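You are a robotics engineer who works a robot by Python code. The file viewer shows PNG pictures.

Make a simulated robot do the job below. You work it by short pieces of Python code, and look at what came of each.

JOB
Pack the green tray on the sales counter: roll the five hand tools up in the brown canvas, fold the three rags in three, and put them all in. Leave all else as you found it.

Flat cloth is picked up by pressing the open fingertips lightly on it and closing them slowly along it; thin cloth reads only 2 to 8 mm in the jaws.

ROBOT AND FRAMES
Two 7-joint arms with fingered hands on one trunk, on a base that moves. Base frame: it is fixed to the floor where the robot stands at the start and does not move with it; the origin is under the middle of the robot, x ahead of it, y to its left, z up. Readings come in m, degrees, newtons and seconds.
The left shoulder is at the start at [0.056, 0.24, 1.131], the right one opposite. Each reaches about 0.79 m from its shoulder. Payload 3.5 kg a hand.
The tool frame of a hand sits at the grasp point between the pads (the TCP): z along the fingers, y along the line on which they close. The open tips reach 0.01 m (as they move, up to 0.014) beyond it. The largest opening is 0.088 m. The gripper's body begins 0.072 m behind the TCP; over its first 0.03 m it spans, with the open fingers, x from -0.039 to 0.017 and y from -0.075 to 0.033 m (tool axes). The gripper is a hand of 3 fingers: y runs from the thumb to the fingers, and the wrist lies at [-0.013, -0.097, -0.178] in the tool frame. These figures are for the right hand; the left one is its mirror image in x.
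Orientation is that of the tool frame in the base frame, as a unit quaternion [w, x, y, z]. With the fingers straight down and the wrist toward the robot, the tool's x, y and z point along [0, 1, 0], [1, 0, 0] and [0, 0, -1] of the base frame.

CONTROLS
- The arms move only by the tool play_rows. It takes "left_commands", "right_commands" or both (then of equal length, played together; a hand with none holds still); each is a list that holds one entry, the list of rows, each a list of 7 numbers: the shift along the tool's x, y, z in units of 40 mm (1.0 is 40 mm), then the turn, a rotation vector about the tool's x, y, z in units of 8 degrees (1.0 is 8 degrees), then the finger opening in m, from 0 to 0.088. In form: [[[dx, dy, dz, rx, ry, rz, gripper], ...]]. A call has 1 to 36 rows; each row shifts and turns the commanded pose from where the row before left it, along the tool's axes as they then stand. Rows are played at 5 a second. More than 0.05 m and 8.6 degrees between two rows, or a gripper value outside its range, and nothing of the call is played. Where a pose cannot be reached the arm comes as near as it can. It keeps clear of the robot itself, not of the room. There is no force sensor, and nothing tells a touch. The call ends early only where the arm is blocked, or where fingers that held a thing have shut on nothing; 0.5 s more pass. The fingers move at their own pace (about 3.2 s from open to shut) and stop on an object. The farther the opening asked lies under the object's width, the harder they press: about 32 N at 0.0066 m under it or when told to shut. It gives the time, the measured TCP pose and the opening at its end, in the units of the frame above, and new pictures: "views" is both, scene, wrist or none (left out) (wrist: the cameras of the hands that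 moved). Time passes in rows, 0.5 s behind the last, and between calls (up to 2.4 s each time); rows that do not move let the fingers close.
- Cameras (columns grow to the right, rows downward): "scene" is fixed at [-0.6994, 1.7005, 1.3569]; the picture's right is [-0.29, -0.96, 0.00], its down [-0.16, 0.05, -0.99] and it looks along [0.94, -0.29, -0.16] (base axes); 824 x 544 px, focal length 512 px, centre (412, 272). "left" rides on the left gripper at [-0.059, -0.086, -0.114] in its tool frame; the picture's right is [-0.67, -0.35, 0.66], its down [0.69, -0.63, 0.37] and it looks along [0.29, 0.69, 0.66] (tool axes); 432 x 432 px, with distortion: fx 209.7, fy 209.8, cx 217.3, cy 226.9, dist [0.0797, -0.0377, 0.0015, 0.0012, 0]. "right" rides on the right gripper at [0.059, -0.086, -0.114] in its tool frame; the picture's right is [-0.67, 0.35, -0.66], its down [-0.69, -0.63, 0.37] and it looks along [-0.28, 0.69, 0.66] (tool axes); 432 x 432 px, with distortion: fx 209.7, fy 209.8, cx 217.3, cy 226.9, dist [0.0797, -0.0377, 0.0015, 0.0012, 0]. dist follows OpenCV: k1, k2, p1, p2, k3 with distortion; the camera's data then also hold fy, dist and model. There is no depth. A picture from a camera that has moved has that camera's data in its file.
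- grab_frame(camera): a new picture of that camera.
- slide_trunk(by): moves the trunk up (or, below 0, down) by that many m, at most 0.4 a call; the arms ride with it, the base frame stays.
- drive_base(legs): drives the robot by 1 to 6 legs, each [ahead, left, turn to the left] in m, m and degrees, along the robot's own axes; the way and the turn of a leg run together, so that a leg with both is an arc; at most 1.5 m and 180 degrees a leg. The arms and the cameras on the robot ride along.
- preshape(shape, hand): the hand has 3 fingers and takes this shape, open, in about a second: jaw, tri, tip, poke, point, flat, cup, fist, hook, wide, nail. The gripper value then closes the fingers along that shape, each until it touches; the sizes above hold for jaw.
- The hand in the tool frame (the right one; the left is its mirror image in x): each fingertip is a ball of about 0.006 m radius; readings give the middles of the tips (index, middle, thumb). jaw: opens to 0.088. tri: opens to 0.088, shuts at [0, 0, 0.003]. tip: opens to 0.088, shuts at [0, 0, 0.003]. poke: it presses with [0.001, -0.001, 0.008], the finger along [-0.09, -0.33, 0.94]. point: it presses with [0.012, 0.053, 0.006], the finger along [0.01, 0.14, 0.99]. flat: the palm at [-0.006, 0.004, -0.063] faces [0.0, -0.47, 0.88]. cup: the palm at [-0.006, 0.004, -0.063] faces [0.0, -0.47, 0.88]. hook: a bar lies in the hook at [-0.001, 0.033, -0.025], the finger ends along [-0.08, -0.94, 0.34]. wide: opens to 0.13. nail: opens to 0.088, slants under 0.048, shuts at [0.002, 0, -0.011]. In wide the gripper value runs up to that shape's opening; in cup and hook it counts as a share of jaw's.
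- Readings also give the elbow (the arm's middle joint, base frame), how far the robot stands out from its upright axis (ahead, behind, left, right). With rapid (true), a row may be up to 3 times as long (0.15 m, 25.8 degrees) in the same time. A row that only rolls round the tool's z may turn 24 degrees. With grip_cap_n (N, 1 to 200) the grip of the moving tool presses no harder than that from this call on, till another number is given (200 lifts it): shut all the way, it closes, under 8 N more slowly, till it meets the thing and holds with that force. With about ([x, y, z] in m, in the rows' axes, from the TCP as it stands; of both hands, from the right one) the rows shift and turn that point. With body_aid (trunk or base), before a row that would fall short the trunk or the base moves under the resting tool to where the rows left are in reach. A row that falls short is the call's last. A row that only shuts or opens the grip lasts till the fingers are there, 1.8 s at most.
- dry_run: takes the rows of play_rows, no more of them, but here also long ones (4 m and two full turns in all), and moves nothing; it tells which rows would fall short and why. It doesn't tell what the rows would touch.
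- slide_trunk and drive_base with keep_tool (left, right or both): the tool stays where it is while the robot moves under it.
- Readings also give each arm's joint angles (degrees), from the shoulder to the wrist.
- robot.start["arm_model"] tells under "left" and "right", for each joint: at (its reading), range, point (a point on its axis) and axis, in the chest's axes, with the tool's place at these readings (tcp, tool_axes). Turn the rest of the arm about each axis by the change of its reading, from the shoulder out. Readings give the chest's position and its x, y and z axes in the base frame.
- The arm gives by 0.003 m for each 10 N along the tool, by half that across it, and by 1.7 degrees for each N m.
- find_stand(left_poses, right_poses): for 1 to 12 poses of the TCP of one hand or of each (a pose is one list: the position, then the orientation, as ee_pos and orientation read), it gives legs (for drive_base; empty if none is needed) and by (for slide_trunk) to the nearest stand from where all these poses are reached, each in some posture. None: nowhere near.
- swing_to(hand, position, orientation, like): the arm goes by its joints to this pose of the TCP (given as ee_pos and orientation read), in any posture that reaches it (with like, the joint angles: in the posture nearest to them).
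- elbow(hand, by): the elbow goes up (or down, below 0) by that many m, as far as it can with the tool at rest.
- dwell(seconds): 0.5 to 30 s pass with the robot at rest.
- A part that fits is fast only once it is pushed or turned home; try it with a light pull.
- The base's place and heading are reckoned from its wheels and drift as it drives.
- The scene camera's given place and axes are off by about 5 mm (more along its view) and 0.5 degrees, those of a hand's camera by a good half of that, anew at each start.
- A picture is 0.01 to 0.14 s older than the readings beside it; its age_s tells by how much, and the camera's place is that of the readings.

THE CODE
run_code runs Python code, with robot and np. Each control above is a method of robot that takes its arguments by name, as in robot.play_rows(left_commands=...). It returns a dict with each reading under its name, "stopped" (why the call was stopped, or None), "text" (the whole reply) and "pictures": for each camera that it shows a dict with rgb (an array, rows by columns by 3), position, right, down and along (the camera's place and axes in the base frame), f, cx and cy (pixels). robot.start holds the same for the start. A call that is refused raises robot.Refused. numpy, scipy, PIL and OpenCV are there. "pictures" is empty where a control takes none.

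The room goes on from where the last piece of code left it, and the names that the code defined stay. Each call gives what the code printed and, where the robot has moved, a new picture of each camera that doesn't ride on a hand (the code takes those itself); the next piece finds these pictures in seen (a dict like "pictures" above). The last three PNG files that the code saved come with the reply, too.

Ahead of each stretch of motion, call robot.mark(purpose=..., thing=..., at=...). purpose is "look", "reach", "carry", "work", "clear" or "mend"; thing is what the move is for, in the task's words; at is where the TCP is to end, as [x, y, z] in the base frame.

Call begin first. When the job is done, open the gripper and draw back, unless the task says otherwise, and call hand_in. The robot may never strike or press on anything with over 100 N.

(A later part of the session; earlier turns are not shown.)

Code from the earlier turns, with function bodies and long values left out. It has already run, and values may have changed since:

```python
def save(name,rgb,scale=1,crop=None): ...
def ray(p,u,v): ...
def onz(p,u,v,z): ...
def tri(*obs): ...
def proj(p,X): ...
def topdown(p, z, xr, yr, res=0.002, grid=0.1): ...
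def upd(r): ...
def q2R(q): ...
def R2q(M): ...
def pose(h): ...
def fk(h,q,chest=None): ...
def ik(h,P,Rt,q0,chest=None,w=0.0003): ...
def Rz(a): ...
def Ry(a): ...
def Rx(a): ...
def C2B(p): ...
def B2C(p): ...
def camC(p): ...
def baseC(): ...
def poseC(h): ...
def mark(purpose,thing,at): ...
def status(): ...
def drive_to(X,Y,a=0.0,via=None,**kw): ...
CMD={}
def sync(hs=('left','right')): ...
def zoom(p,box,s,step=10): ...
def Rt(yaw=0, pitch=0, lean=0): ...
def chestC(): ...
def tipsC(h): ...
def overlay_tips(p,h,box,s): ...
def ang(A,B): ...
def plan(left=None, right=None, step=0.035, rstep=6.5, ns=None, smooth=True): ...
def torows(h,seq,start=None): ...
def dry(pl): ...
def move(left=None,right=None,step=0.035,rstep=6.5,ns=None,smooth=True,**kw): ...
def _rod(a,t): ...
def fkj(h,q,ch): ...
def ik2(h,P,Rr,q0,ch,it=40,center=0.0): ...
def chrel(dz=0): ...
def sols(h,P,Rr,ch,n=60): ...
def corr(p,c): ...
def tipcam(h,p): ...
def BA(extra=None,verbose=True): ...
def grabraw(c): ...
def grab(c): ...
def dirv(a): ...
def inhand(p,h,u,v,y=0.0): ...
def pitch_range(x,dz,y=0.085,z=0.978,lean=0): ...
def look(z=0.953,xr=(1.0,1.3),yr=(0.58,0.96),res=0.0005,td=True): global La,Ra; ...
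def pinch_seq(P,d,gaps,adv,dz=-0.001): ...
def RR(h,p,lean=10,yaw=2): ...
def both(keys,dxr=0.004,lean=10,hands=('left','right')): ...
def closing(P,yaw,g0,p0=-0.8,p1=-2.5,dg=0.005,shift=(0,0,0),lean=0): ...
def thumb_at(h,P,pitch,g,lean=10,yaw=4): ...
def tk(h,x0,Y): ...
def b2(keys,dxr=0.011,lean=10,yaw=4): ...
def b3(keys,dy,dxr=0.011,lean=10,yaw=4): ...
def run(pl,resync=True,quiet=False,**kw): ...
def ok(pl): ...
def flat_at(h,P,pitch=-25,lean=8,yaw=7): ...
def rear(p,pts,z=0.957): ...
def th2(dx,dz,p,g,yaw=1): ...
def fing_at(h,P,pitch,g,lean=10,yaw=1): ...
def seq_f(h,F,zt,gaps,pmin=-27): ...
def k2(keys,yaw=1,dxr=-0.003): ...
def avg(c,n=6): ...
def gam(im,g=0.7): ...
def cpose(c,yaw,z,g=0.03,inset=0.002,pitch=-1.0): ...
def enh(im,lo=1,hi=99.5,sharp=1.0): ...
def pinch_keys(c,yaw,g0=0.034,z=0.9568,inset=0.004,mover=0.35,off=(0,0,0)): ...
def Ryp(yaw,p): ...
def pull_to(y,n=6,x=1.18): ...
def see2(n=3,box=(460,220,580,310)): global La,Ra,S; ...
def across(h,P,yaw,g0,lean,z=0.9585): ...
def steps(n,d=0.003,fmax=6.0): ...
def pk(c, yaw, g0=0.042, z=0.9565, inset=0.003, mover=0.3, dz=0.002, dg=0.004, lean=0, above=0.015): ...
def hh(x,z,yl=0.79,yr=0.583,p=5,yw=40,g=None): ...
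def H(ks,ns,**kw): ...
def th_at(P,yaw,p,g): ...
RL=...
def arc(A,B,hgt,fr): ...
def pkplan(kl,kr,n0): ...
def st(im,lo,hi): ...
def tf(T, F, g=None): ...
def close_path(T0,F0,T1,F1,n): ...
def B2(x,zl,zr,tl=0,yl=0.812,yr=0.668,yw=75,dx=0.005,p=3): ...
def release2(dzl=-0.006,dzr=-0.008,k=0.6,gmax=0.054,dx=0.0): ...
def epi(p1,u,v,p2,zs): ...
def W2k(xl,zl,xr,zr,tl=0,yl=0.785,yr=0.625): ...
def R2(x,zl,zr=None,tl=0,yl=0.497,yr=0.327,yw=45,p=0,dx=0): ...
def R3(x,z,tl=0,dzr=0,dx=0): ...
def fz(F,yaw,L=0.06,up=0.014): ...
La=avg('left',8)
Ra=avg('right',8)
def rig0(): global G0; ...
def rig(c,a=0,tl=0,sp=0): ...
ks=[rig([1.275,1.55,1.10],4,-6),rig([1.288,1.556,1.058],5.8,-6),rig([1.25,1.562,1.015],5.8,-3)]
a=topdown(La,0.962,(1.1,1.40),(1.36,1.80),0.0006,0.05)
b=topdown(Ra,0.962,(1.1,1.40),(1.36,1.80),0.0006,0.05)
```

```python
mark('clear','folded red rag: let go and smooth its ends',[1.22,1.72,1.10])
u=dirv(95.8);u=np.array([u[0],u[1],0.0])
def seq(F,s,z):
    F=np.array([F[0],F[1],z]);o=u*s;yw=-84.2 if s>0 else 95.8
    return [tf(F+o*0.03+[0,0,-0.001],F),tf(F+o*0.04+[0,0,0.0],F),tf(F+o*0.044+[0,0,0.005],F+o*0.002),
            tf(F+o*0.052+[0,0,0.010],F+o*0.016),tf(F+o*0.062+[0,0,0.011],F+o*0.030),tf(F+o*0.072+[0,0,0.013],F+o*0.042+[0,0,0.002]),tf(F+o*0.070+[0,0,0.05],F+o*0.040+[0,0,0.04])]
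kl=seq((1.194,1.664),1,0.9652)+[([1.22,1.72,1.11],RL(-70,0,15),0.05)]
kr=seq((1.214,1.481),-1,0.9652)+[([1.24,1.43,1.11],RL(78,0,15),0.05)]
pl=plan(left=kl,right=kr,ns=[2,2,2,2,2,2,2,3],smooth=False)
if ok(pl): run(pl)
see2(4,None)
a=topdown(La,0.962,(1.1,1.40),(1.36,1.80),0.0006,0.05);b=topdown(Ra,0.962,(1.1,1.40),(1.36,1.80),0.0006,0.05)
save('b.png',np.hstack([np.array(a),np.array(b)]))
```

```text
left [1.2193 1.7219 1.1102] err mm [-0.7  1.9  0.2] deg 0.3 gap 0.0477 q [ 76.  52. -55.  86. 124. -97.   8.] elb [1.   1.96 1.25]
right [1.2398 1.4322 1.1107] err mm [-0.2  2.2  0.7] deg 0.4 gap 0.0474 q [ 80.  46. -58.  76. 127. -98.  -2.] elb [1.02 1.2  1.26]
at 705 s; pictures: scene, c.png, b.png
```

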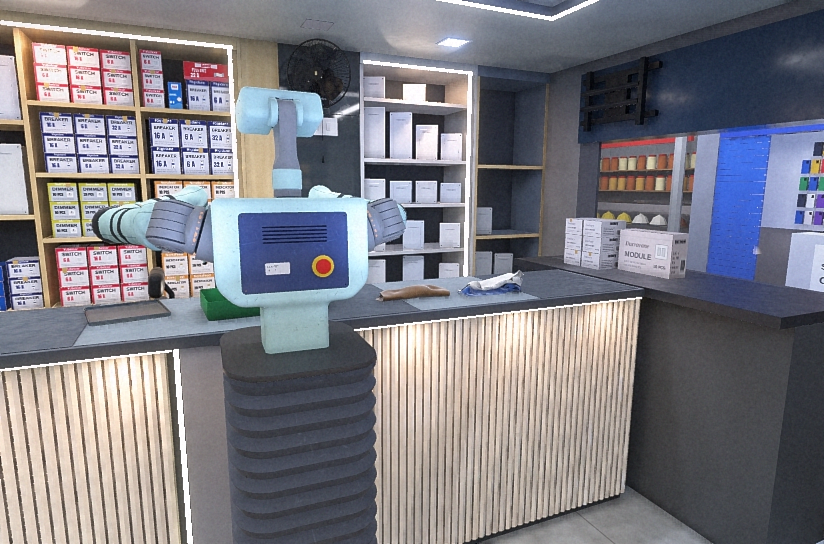

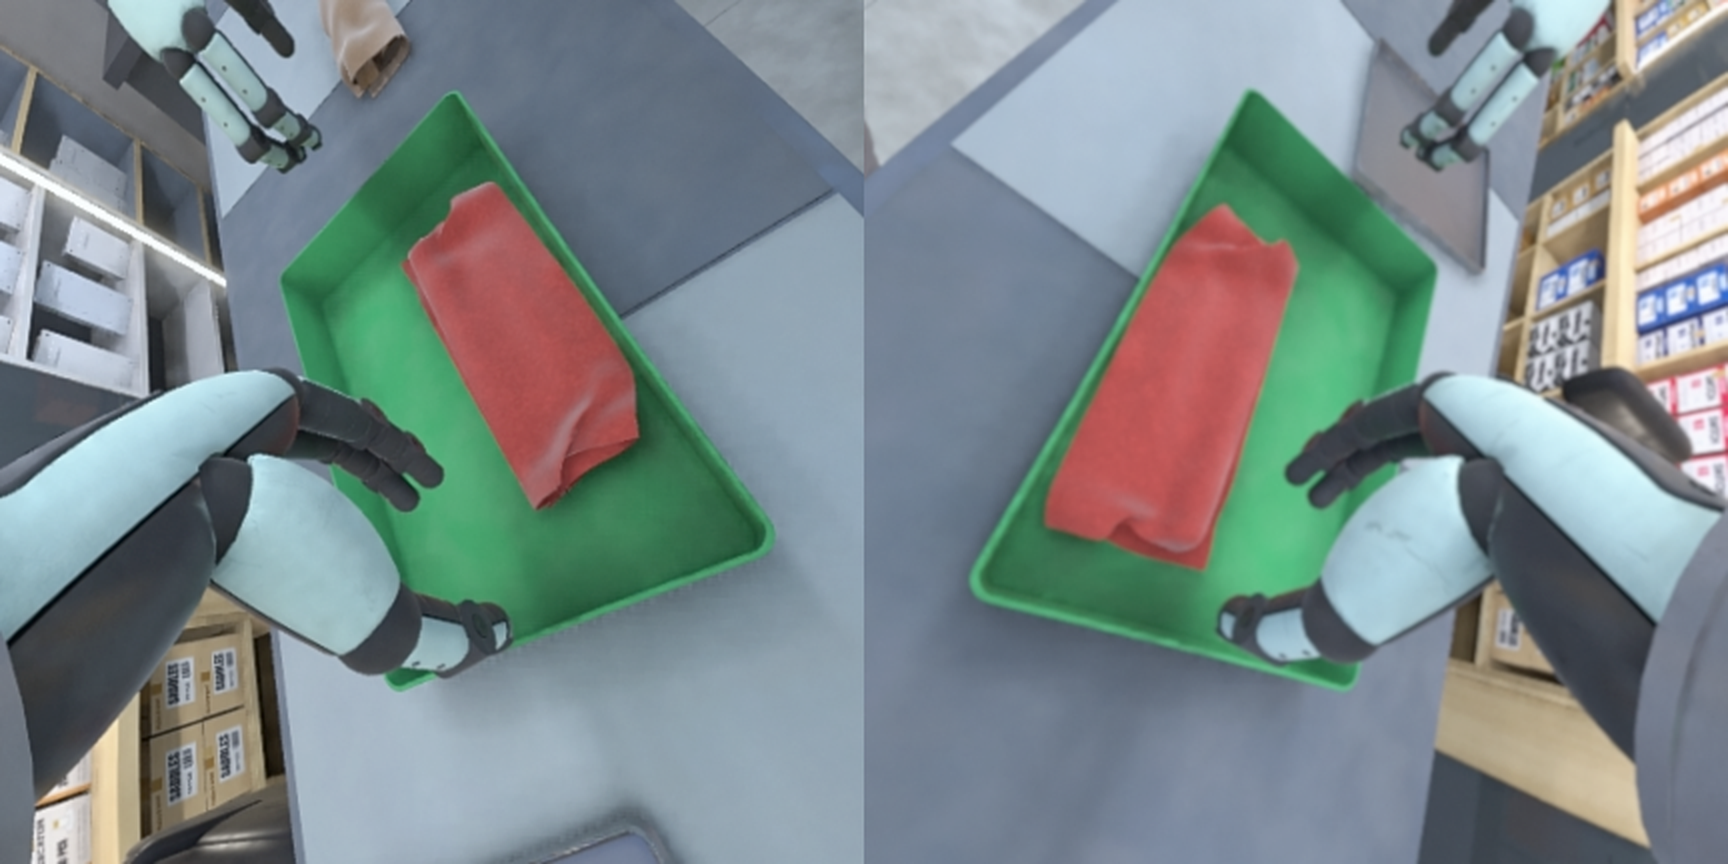

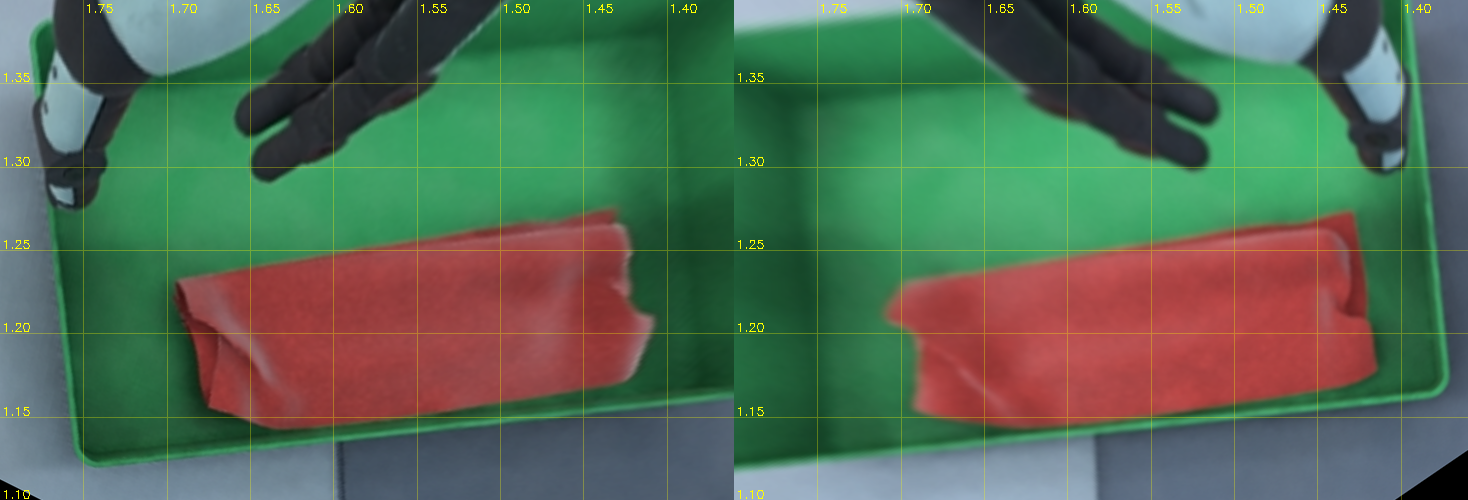

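```python
TRAY0=dict(c=(1.257,1.575),a=5.8,base=baseC().copy())
mark('reach','folded blue and white rags',[1.23,0.88,1.11])
r=drive_to(0.705,0.735,0.0);print(r['stopped'],baseC())
see2(6,(440,250,560,320))
a=topdown(La,0.975,(1.0,1.36),(0.52,0.96),0.0006,0.05);b=topdown(Ra,0.975,(1.0,1.36),(0.52,0.96),0.0006,0.05)
save('b.png',np.hstack([np.array(a),np.array(b)]))
```

```text
None [0.7091 0.7055 0.65  ]
at 709 s; pictures: scene, c.png, a.png, b.png
```

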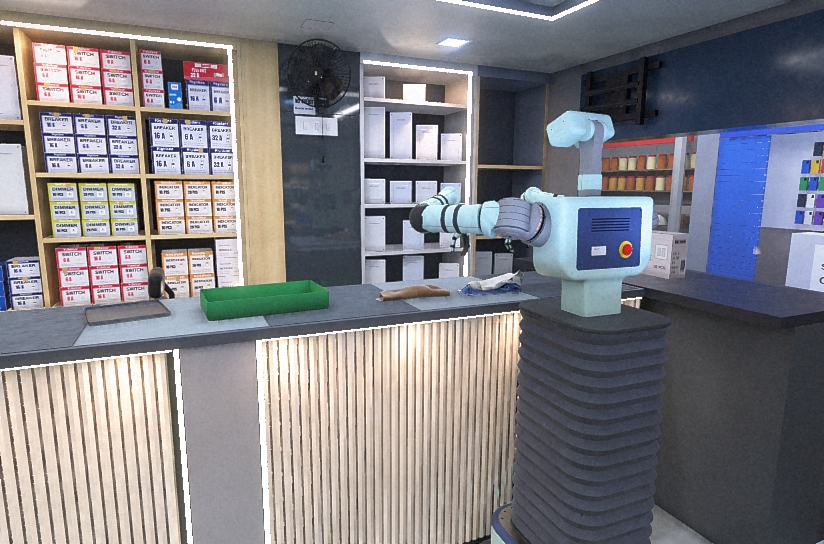

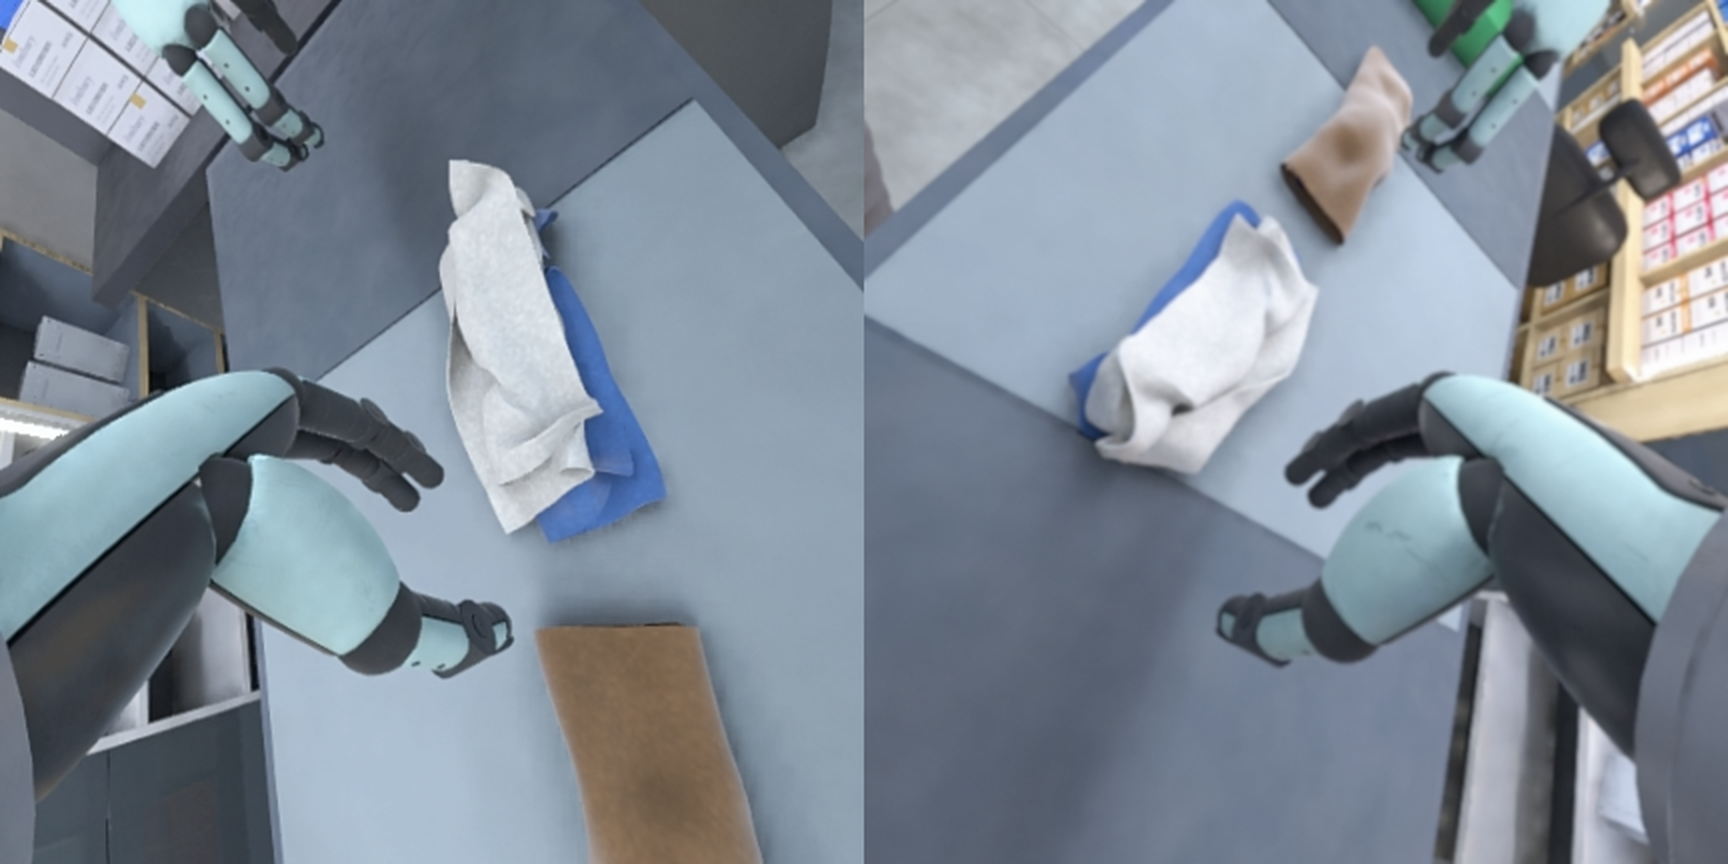

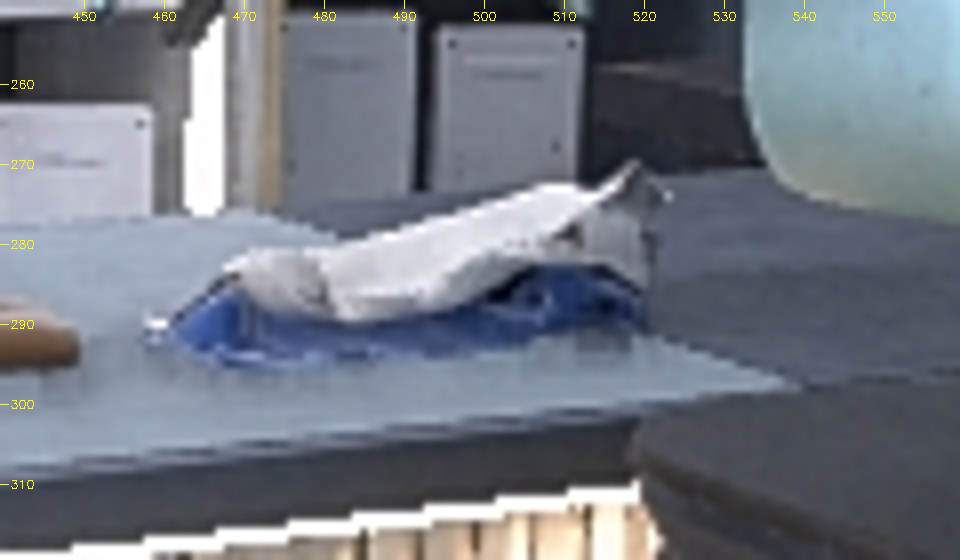

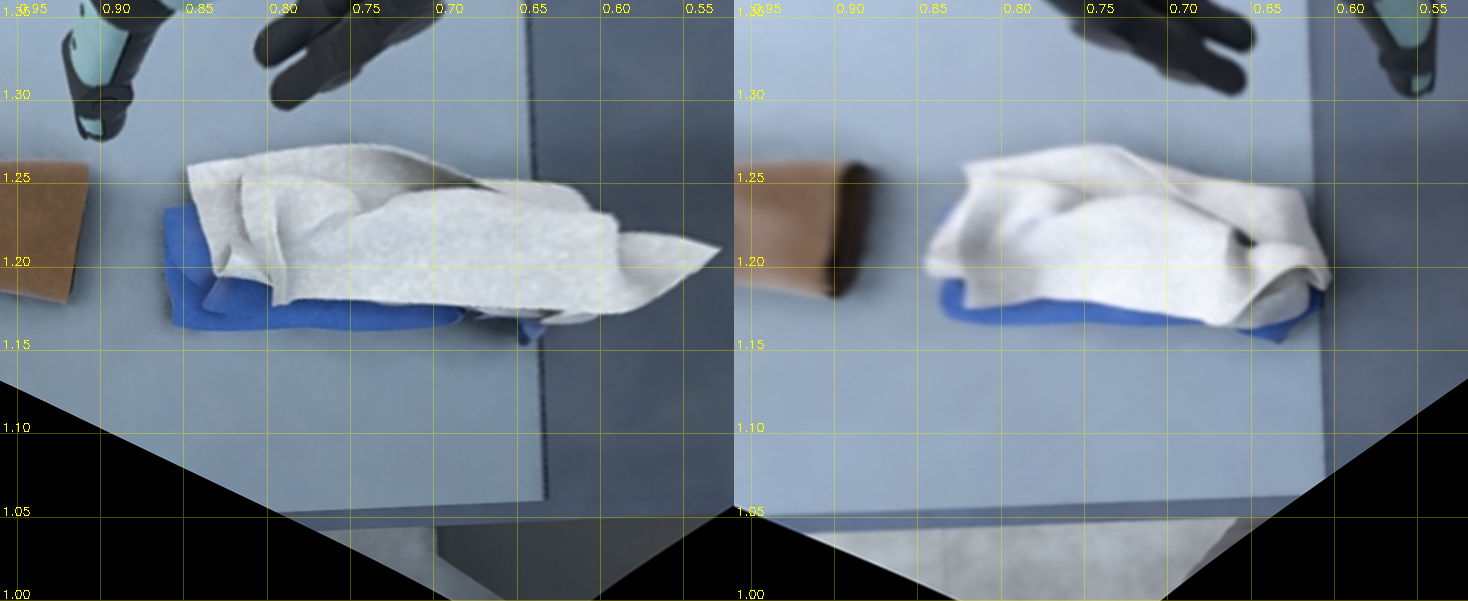

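```python
mark('reach','folded blue and white rags: both ends',[1.215,0.83,0.965])
TL=np.array([1.212,0.876,0.953]);FL=np.array([1.216,0.786,0.9615])
TR=np.array([1.197,0.588,0.958]);FR=np.array([1.201,0.682,0.966])
pl=plan(left=[tf(TL+[0,0,0.055],FL+[0,0,0.05])],right=[tf(TR+[0,-0.005,0.085],FR+[0,-0.005,0.08])],ns=[5])
if ok(pl): run(pl)
see2(8,None)
save('b.png',np.hstack([st(zoom(La,(170,150,330,340),6),15,235),st(zoom(Ra,(110,150,270,340),6),15,235)]))
print(tipsC('left'),tipsC('right'))
```

```text
left [1.2142 0.8334 1.0123] err mm [0.2 2.3 0.1] deg 0.5 gap 0.0765 q [ 56.  45. -44.  84. 122. -84. -26.] elb [0.98 1.1  1.16]
right [1.1984 0.6324 1.0474] err mm [-0.6  2.5  0.4] deg 0.2 gap 0.0798 q [ 63.  46. -50.  91. 120. -80. -15.] elb [1.01 0.32 1.18]
[[1.2106 0.7884 1.0124]
 [1.226  0.7891 1.0118]
 [1.2125 0.8788 1.0075]] [[1.1955 0.6801 1.0465]
 [1.2096 0.6791 1.0458]
 [1.1971 0.5858 1.0434]]
at 710 s; pictures: scene, c.png, b.png
```

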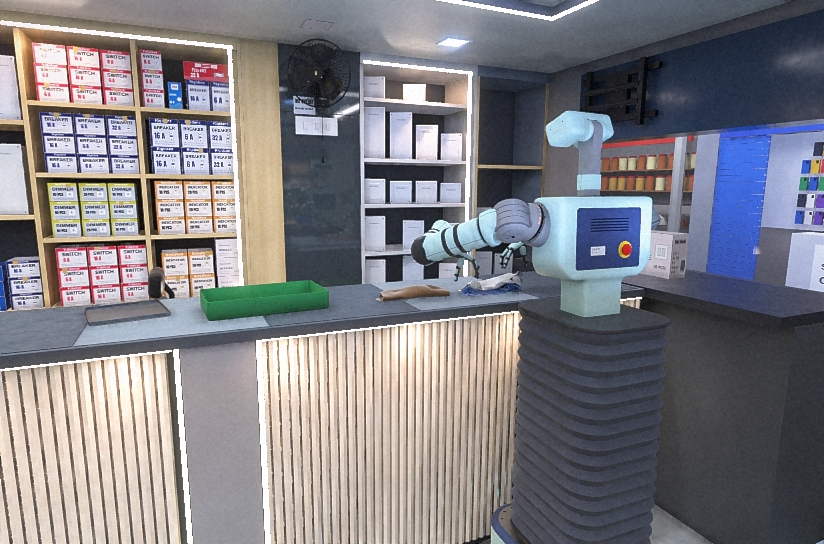

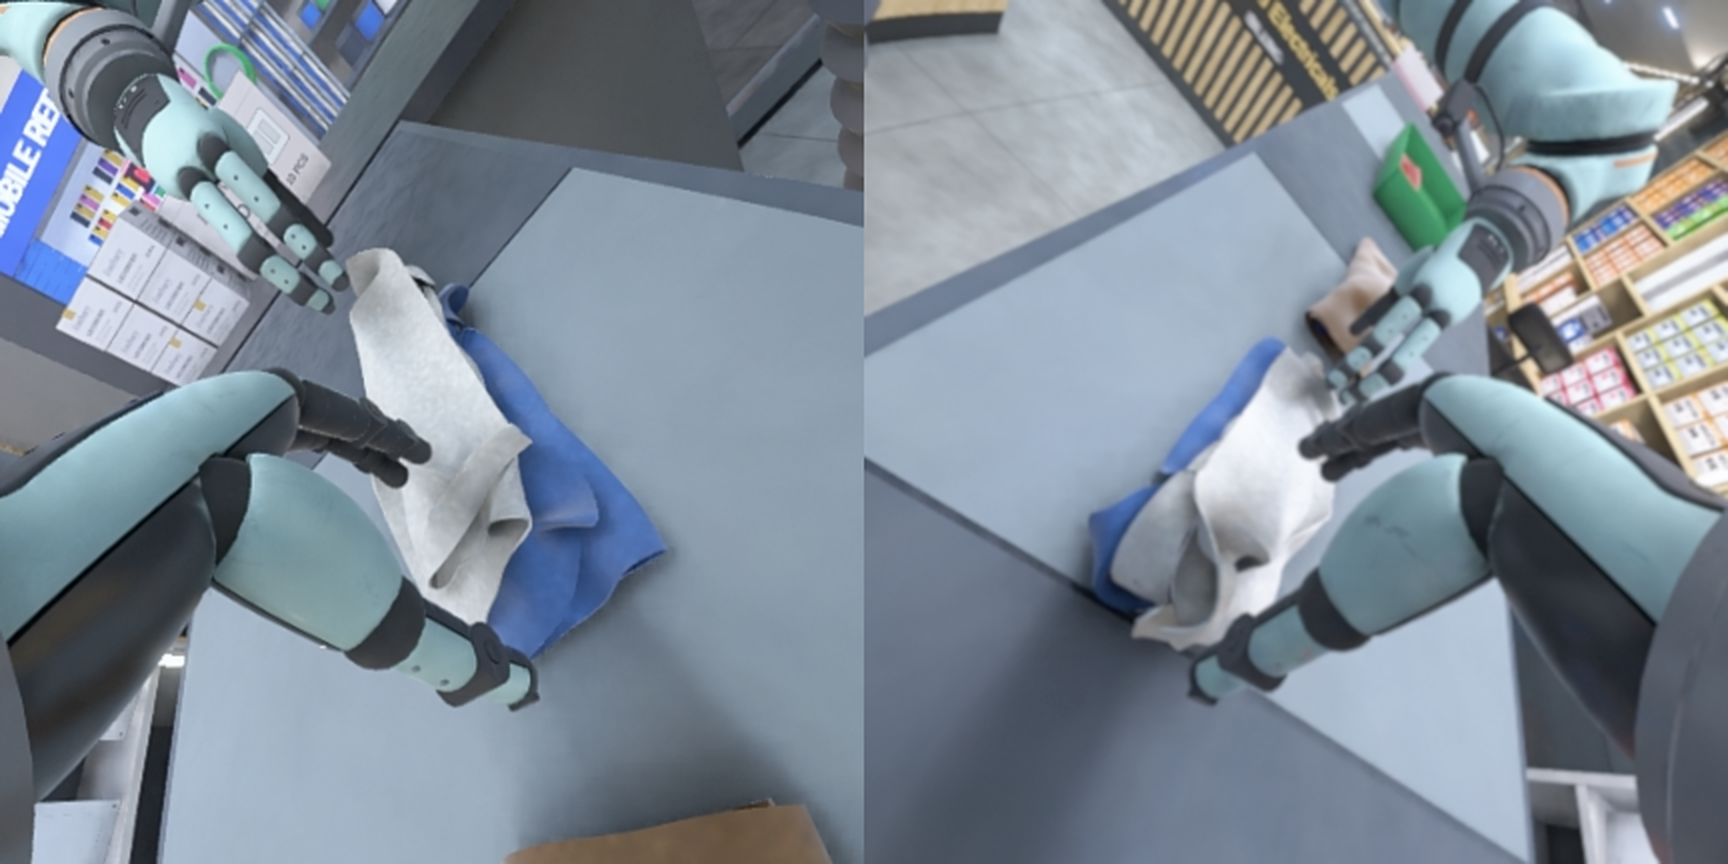

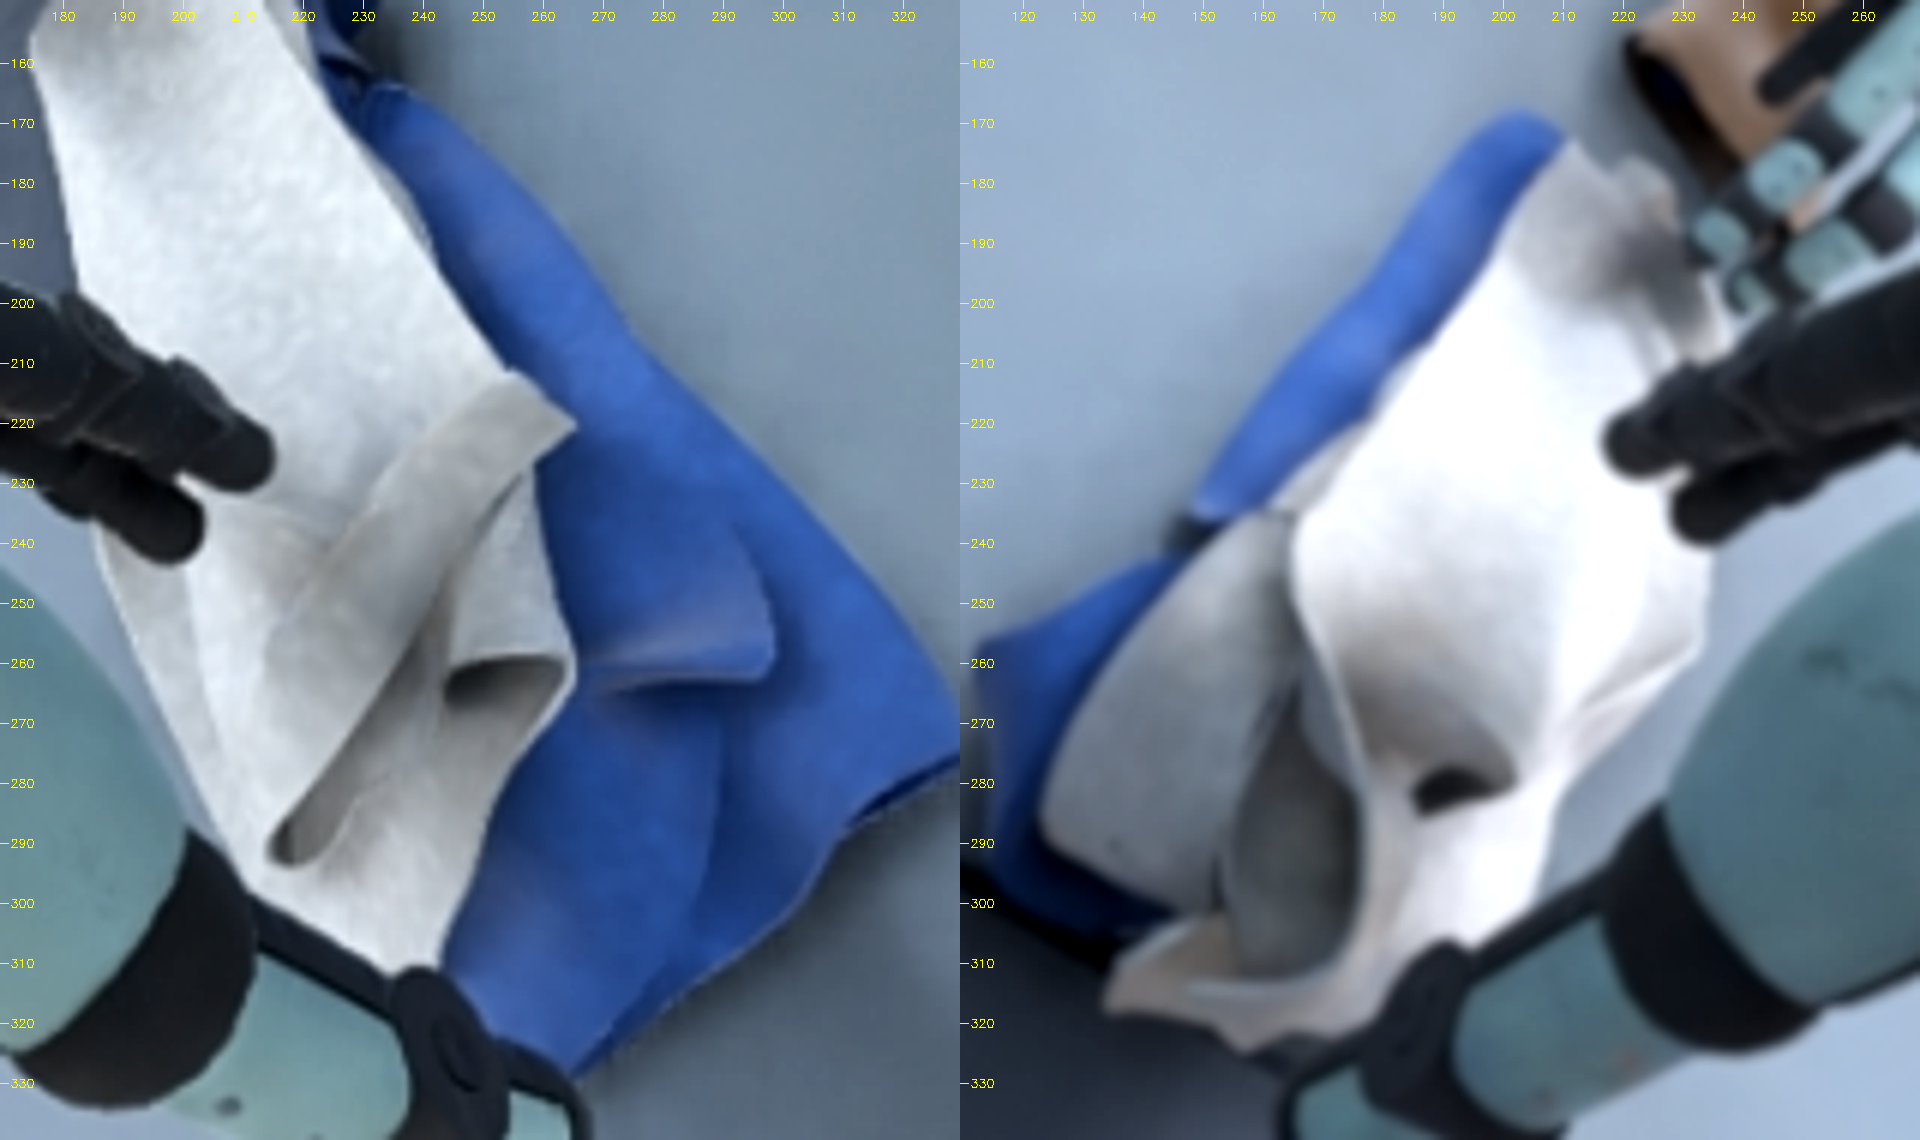

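```python
o=np.array([0,-0.0024,-0.0002])
TL=np.array([1.212,0.875,0.9535])+o;FL=np.array([1.216,0.786,0.963])+o
TR=np.array([1.197,0.588,0.958])+o;FR=np.array([1.201,0.682,0.970])+o
pl=plan(left=[tf(TL+[0,0,0.015],FL+[0,0,0.015]),tf(TL,FL)],right=[tf(TR+[0,0,0.02],FR+[0,0,0.02]),tf(TR,FR)],ns=[3,3])
if ok(pl): run(pl)
see2(6,(440,250,560,320))
save('b.png',np.hstack([st(zoom(La,(170,170,330,370),5),15,235),st(zoom(Ra,(110,170,270,370),5),15,235)]))
print(tipsC('left'),tipsC('right'))
```

```text
left [1.2139 0.8303 0.9632] err mm [-0.1  1.9  2.7] deg 0.4 gap 0.0765 q [ 51.  42. -43.  80. 119. -80. -35.] elb [0.97 1.1  1.12]
right [1.1979 0.634  0.9664] err mm [-1.1  1.8  0.1] deg 0.3 gap 0.0828 q [ 52.  40. -47.  86. 115. -73. -29.] elb [0.99 0.33 1.12]
[[1.2102 0.7854 0.9657]
 [1.2256 0.7861 0.9652]
 [1.2122 0.8754 0.956 ]] [[1.1946 0.6827 0.9705]
 [1.209  0.6807 0.9695]
 [1.1955 0.5869 0.958 ]]
at 712 s; pictures: scene, c.png, a.png, b.png
```

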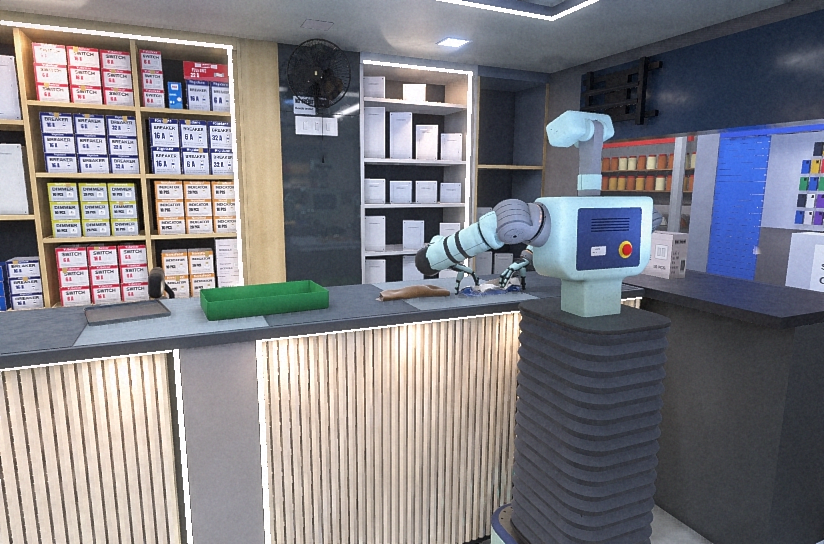

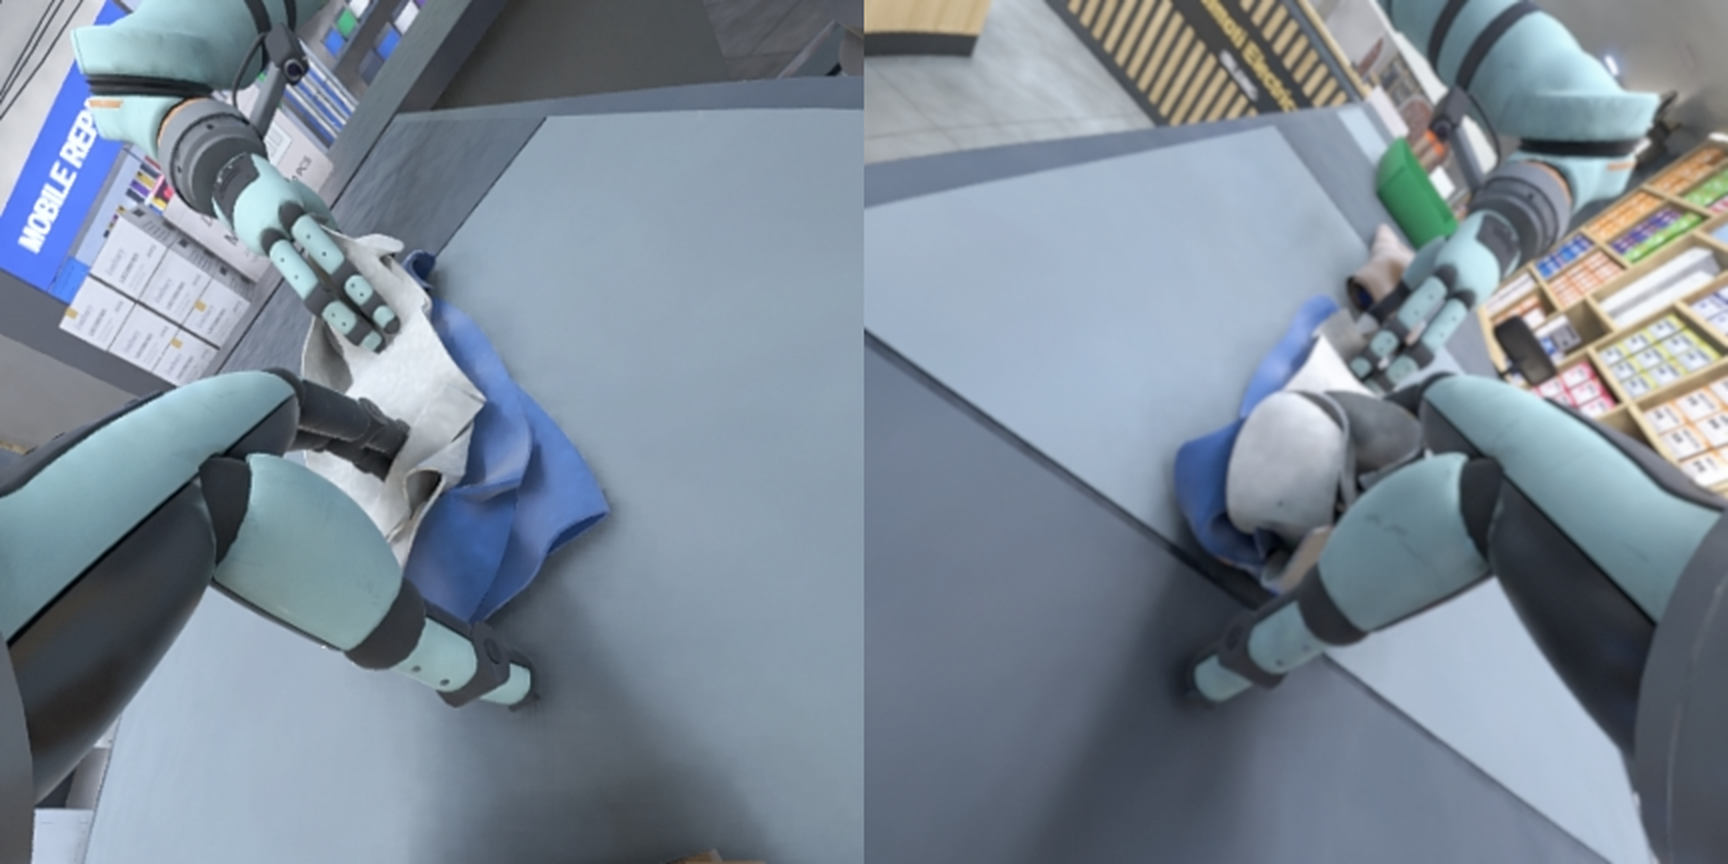

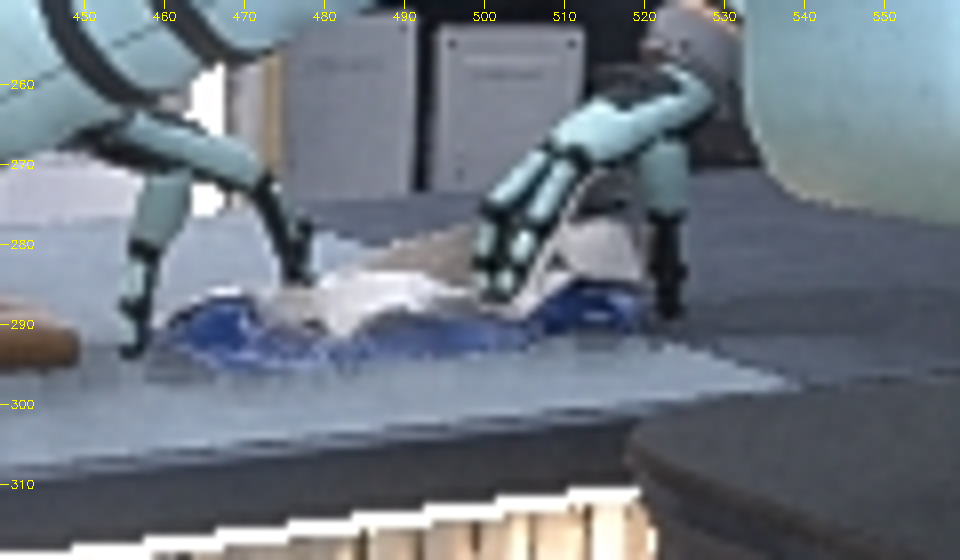

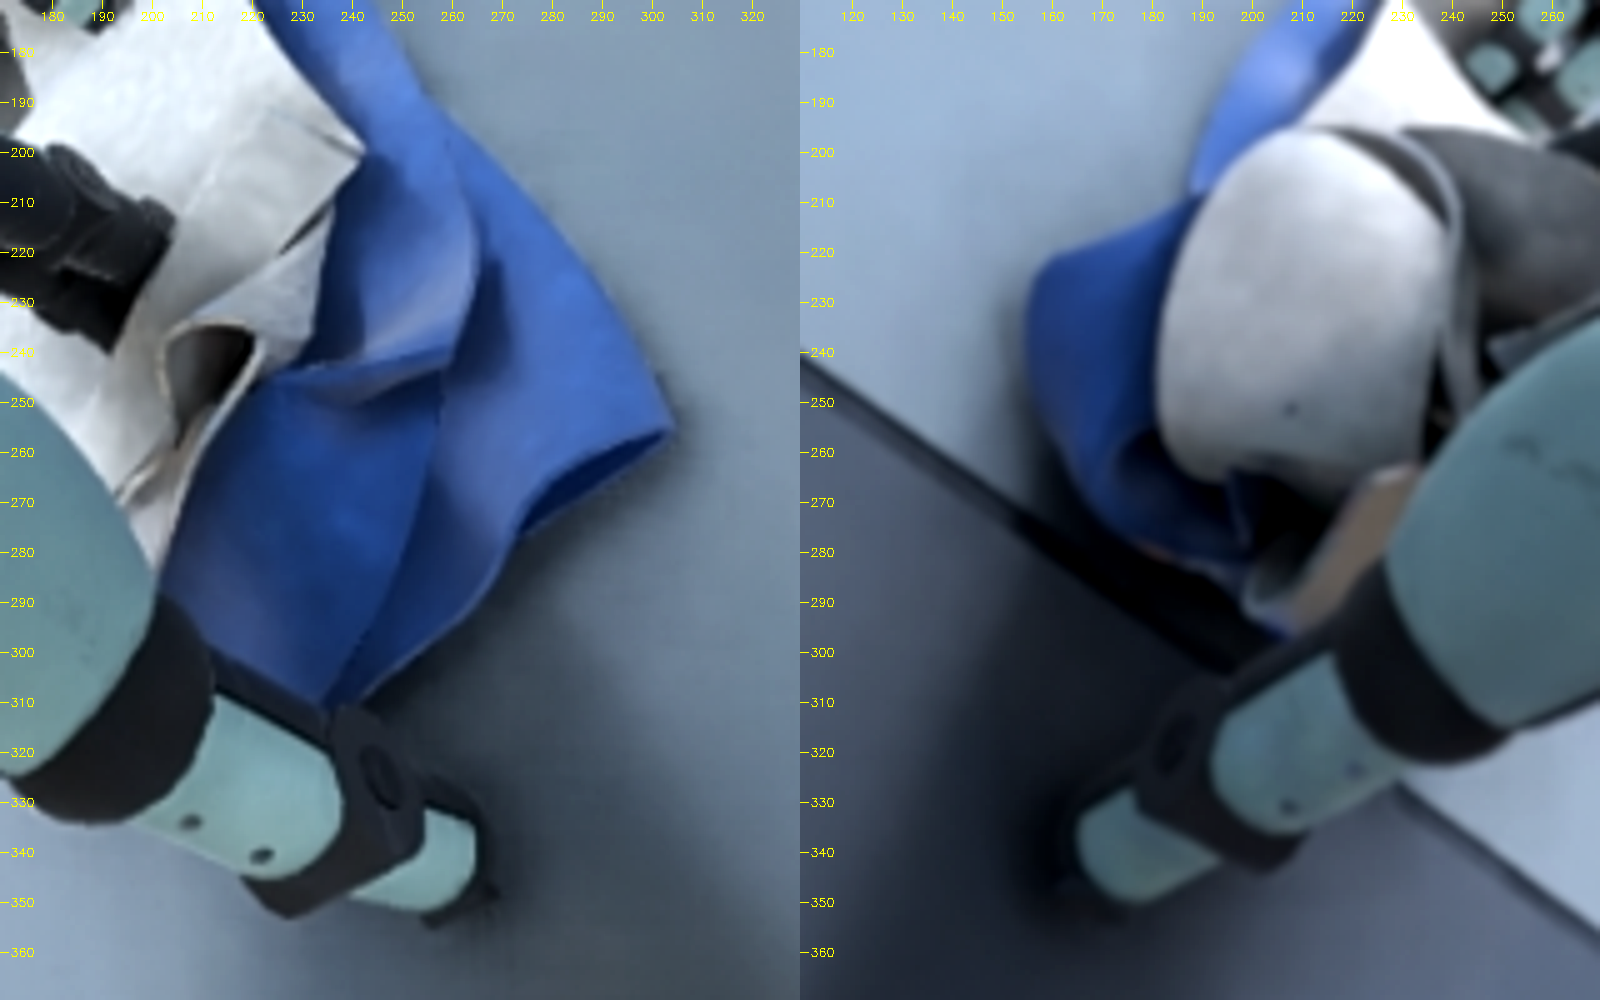

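```python
FL1=FL+[0,0.008,-0.0005];TL1=np.array([FL1[0]-0.0015,FL1[1]+0.032,0.9545])
FR1=FR+[0,-0.010,-0.004];TR1=np.array([FR1[0]-0.0015,FR1[1]-0.034,0.9575])
kl=close_path(TL,FL,TL1,FL1,12)[1:];kr=close_path(TR,FR,TR1,FR1,12)[1:]
pl=plan(left=kl,right=kr,ns=[1]*12,smooth=False)
if ok(pl): run(pl,grip_cap_n=16)
see2(6,(440,250,560,320))
save('b.png',np.hstack([st(zoom(La,(170,170,330,370),5),15,235),st(zoom(Ra,(110,170,270,370),5),15,235)]))
print(tipsC('left'),tipsC('right'),kl[-1][2],kr[-1][2])
```

```text
left [1.214  0.8103 0.9628] err mm [-1.2  2.   2. ] deg 0.4 gap 0.0249 q [ 47.  39. -39.  78. 123. -77. -41.] elb [0.97 1.09 1.1 ]
right [1.1994 0.6535 0.9652] err mm [-0.8  1.6  1.1] deg 0.2 gap 0.0222 q [ 49.  38. -44.  84. 117. -70. -35.] elb [0.98 0.34 1.11]
[[1.2105 0.7889 0.9652]
 [1.2234 0.7909 0.9651]
 [1.2135 0.8208 0.9597]] [[1.1952 0.6694 0.9664]
 [1.2103 0.6681 0.9674]
 [1.1992 0.6456 0.9624]] 0.020971047905700573 0.023030558088617457
at 716 s; pictures: scene, c.png, a.png, b.png
```

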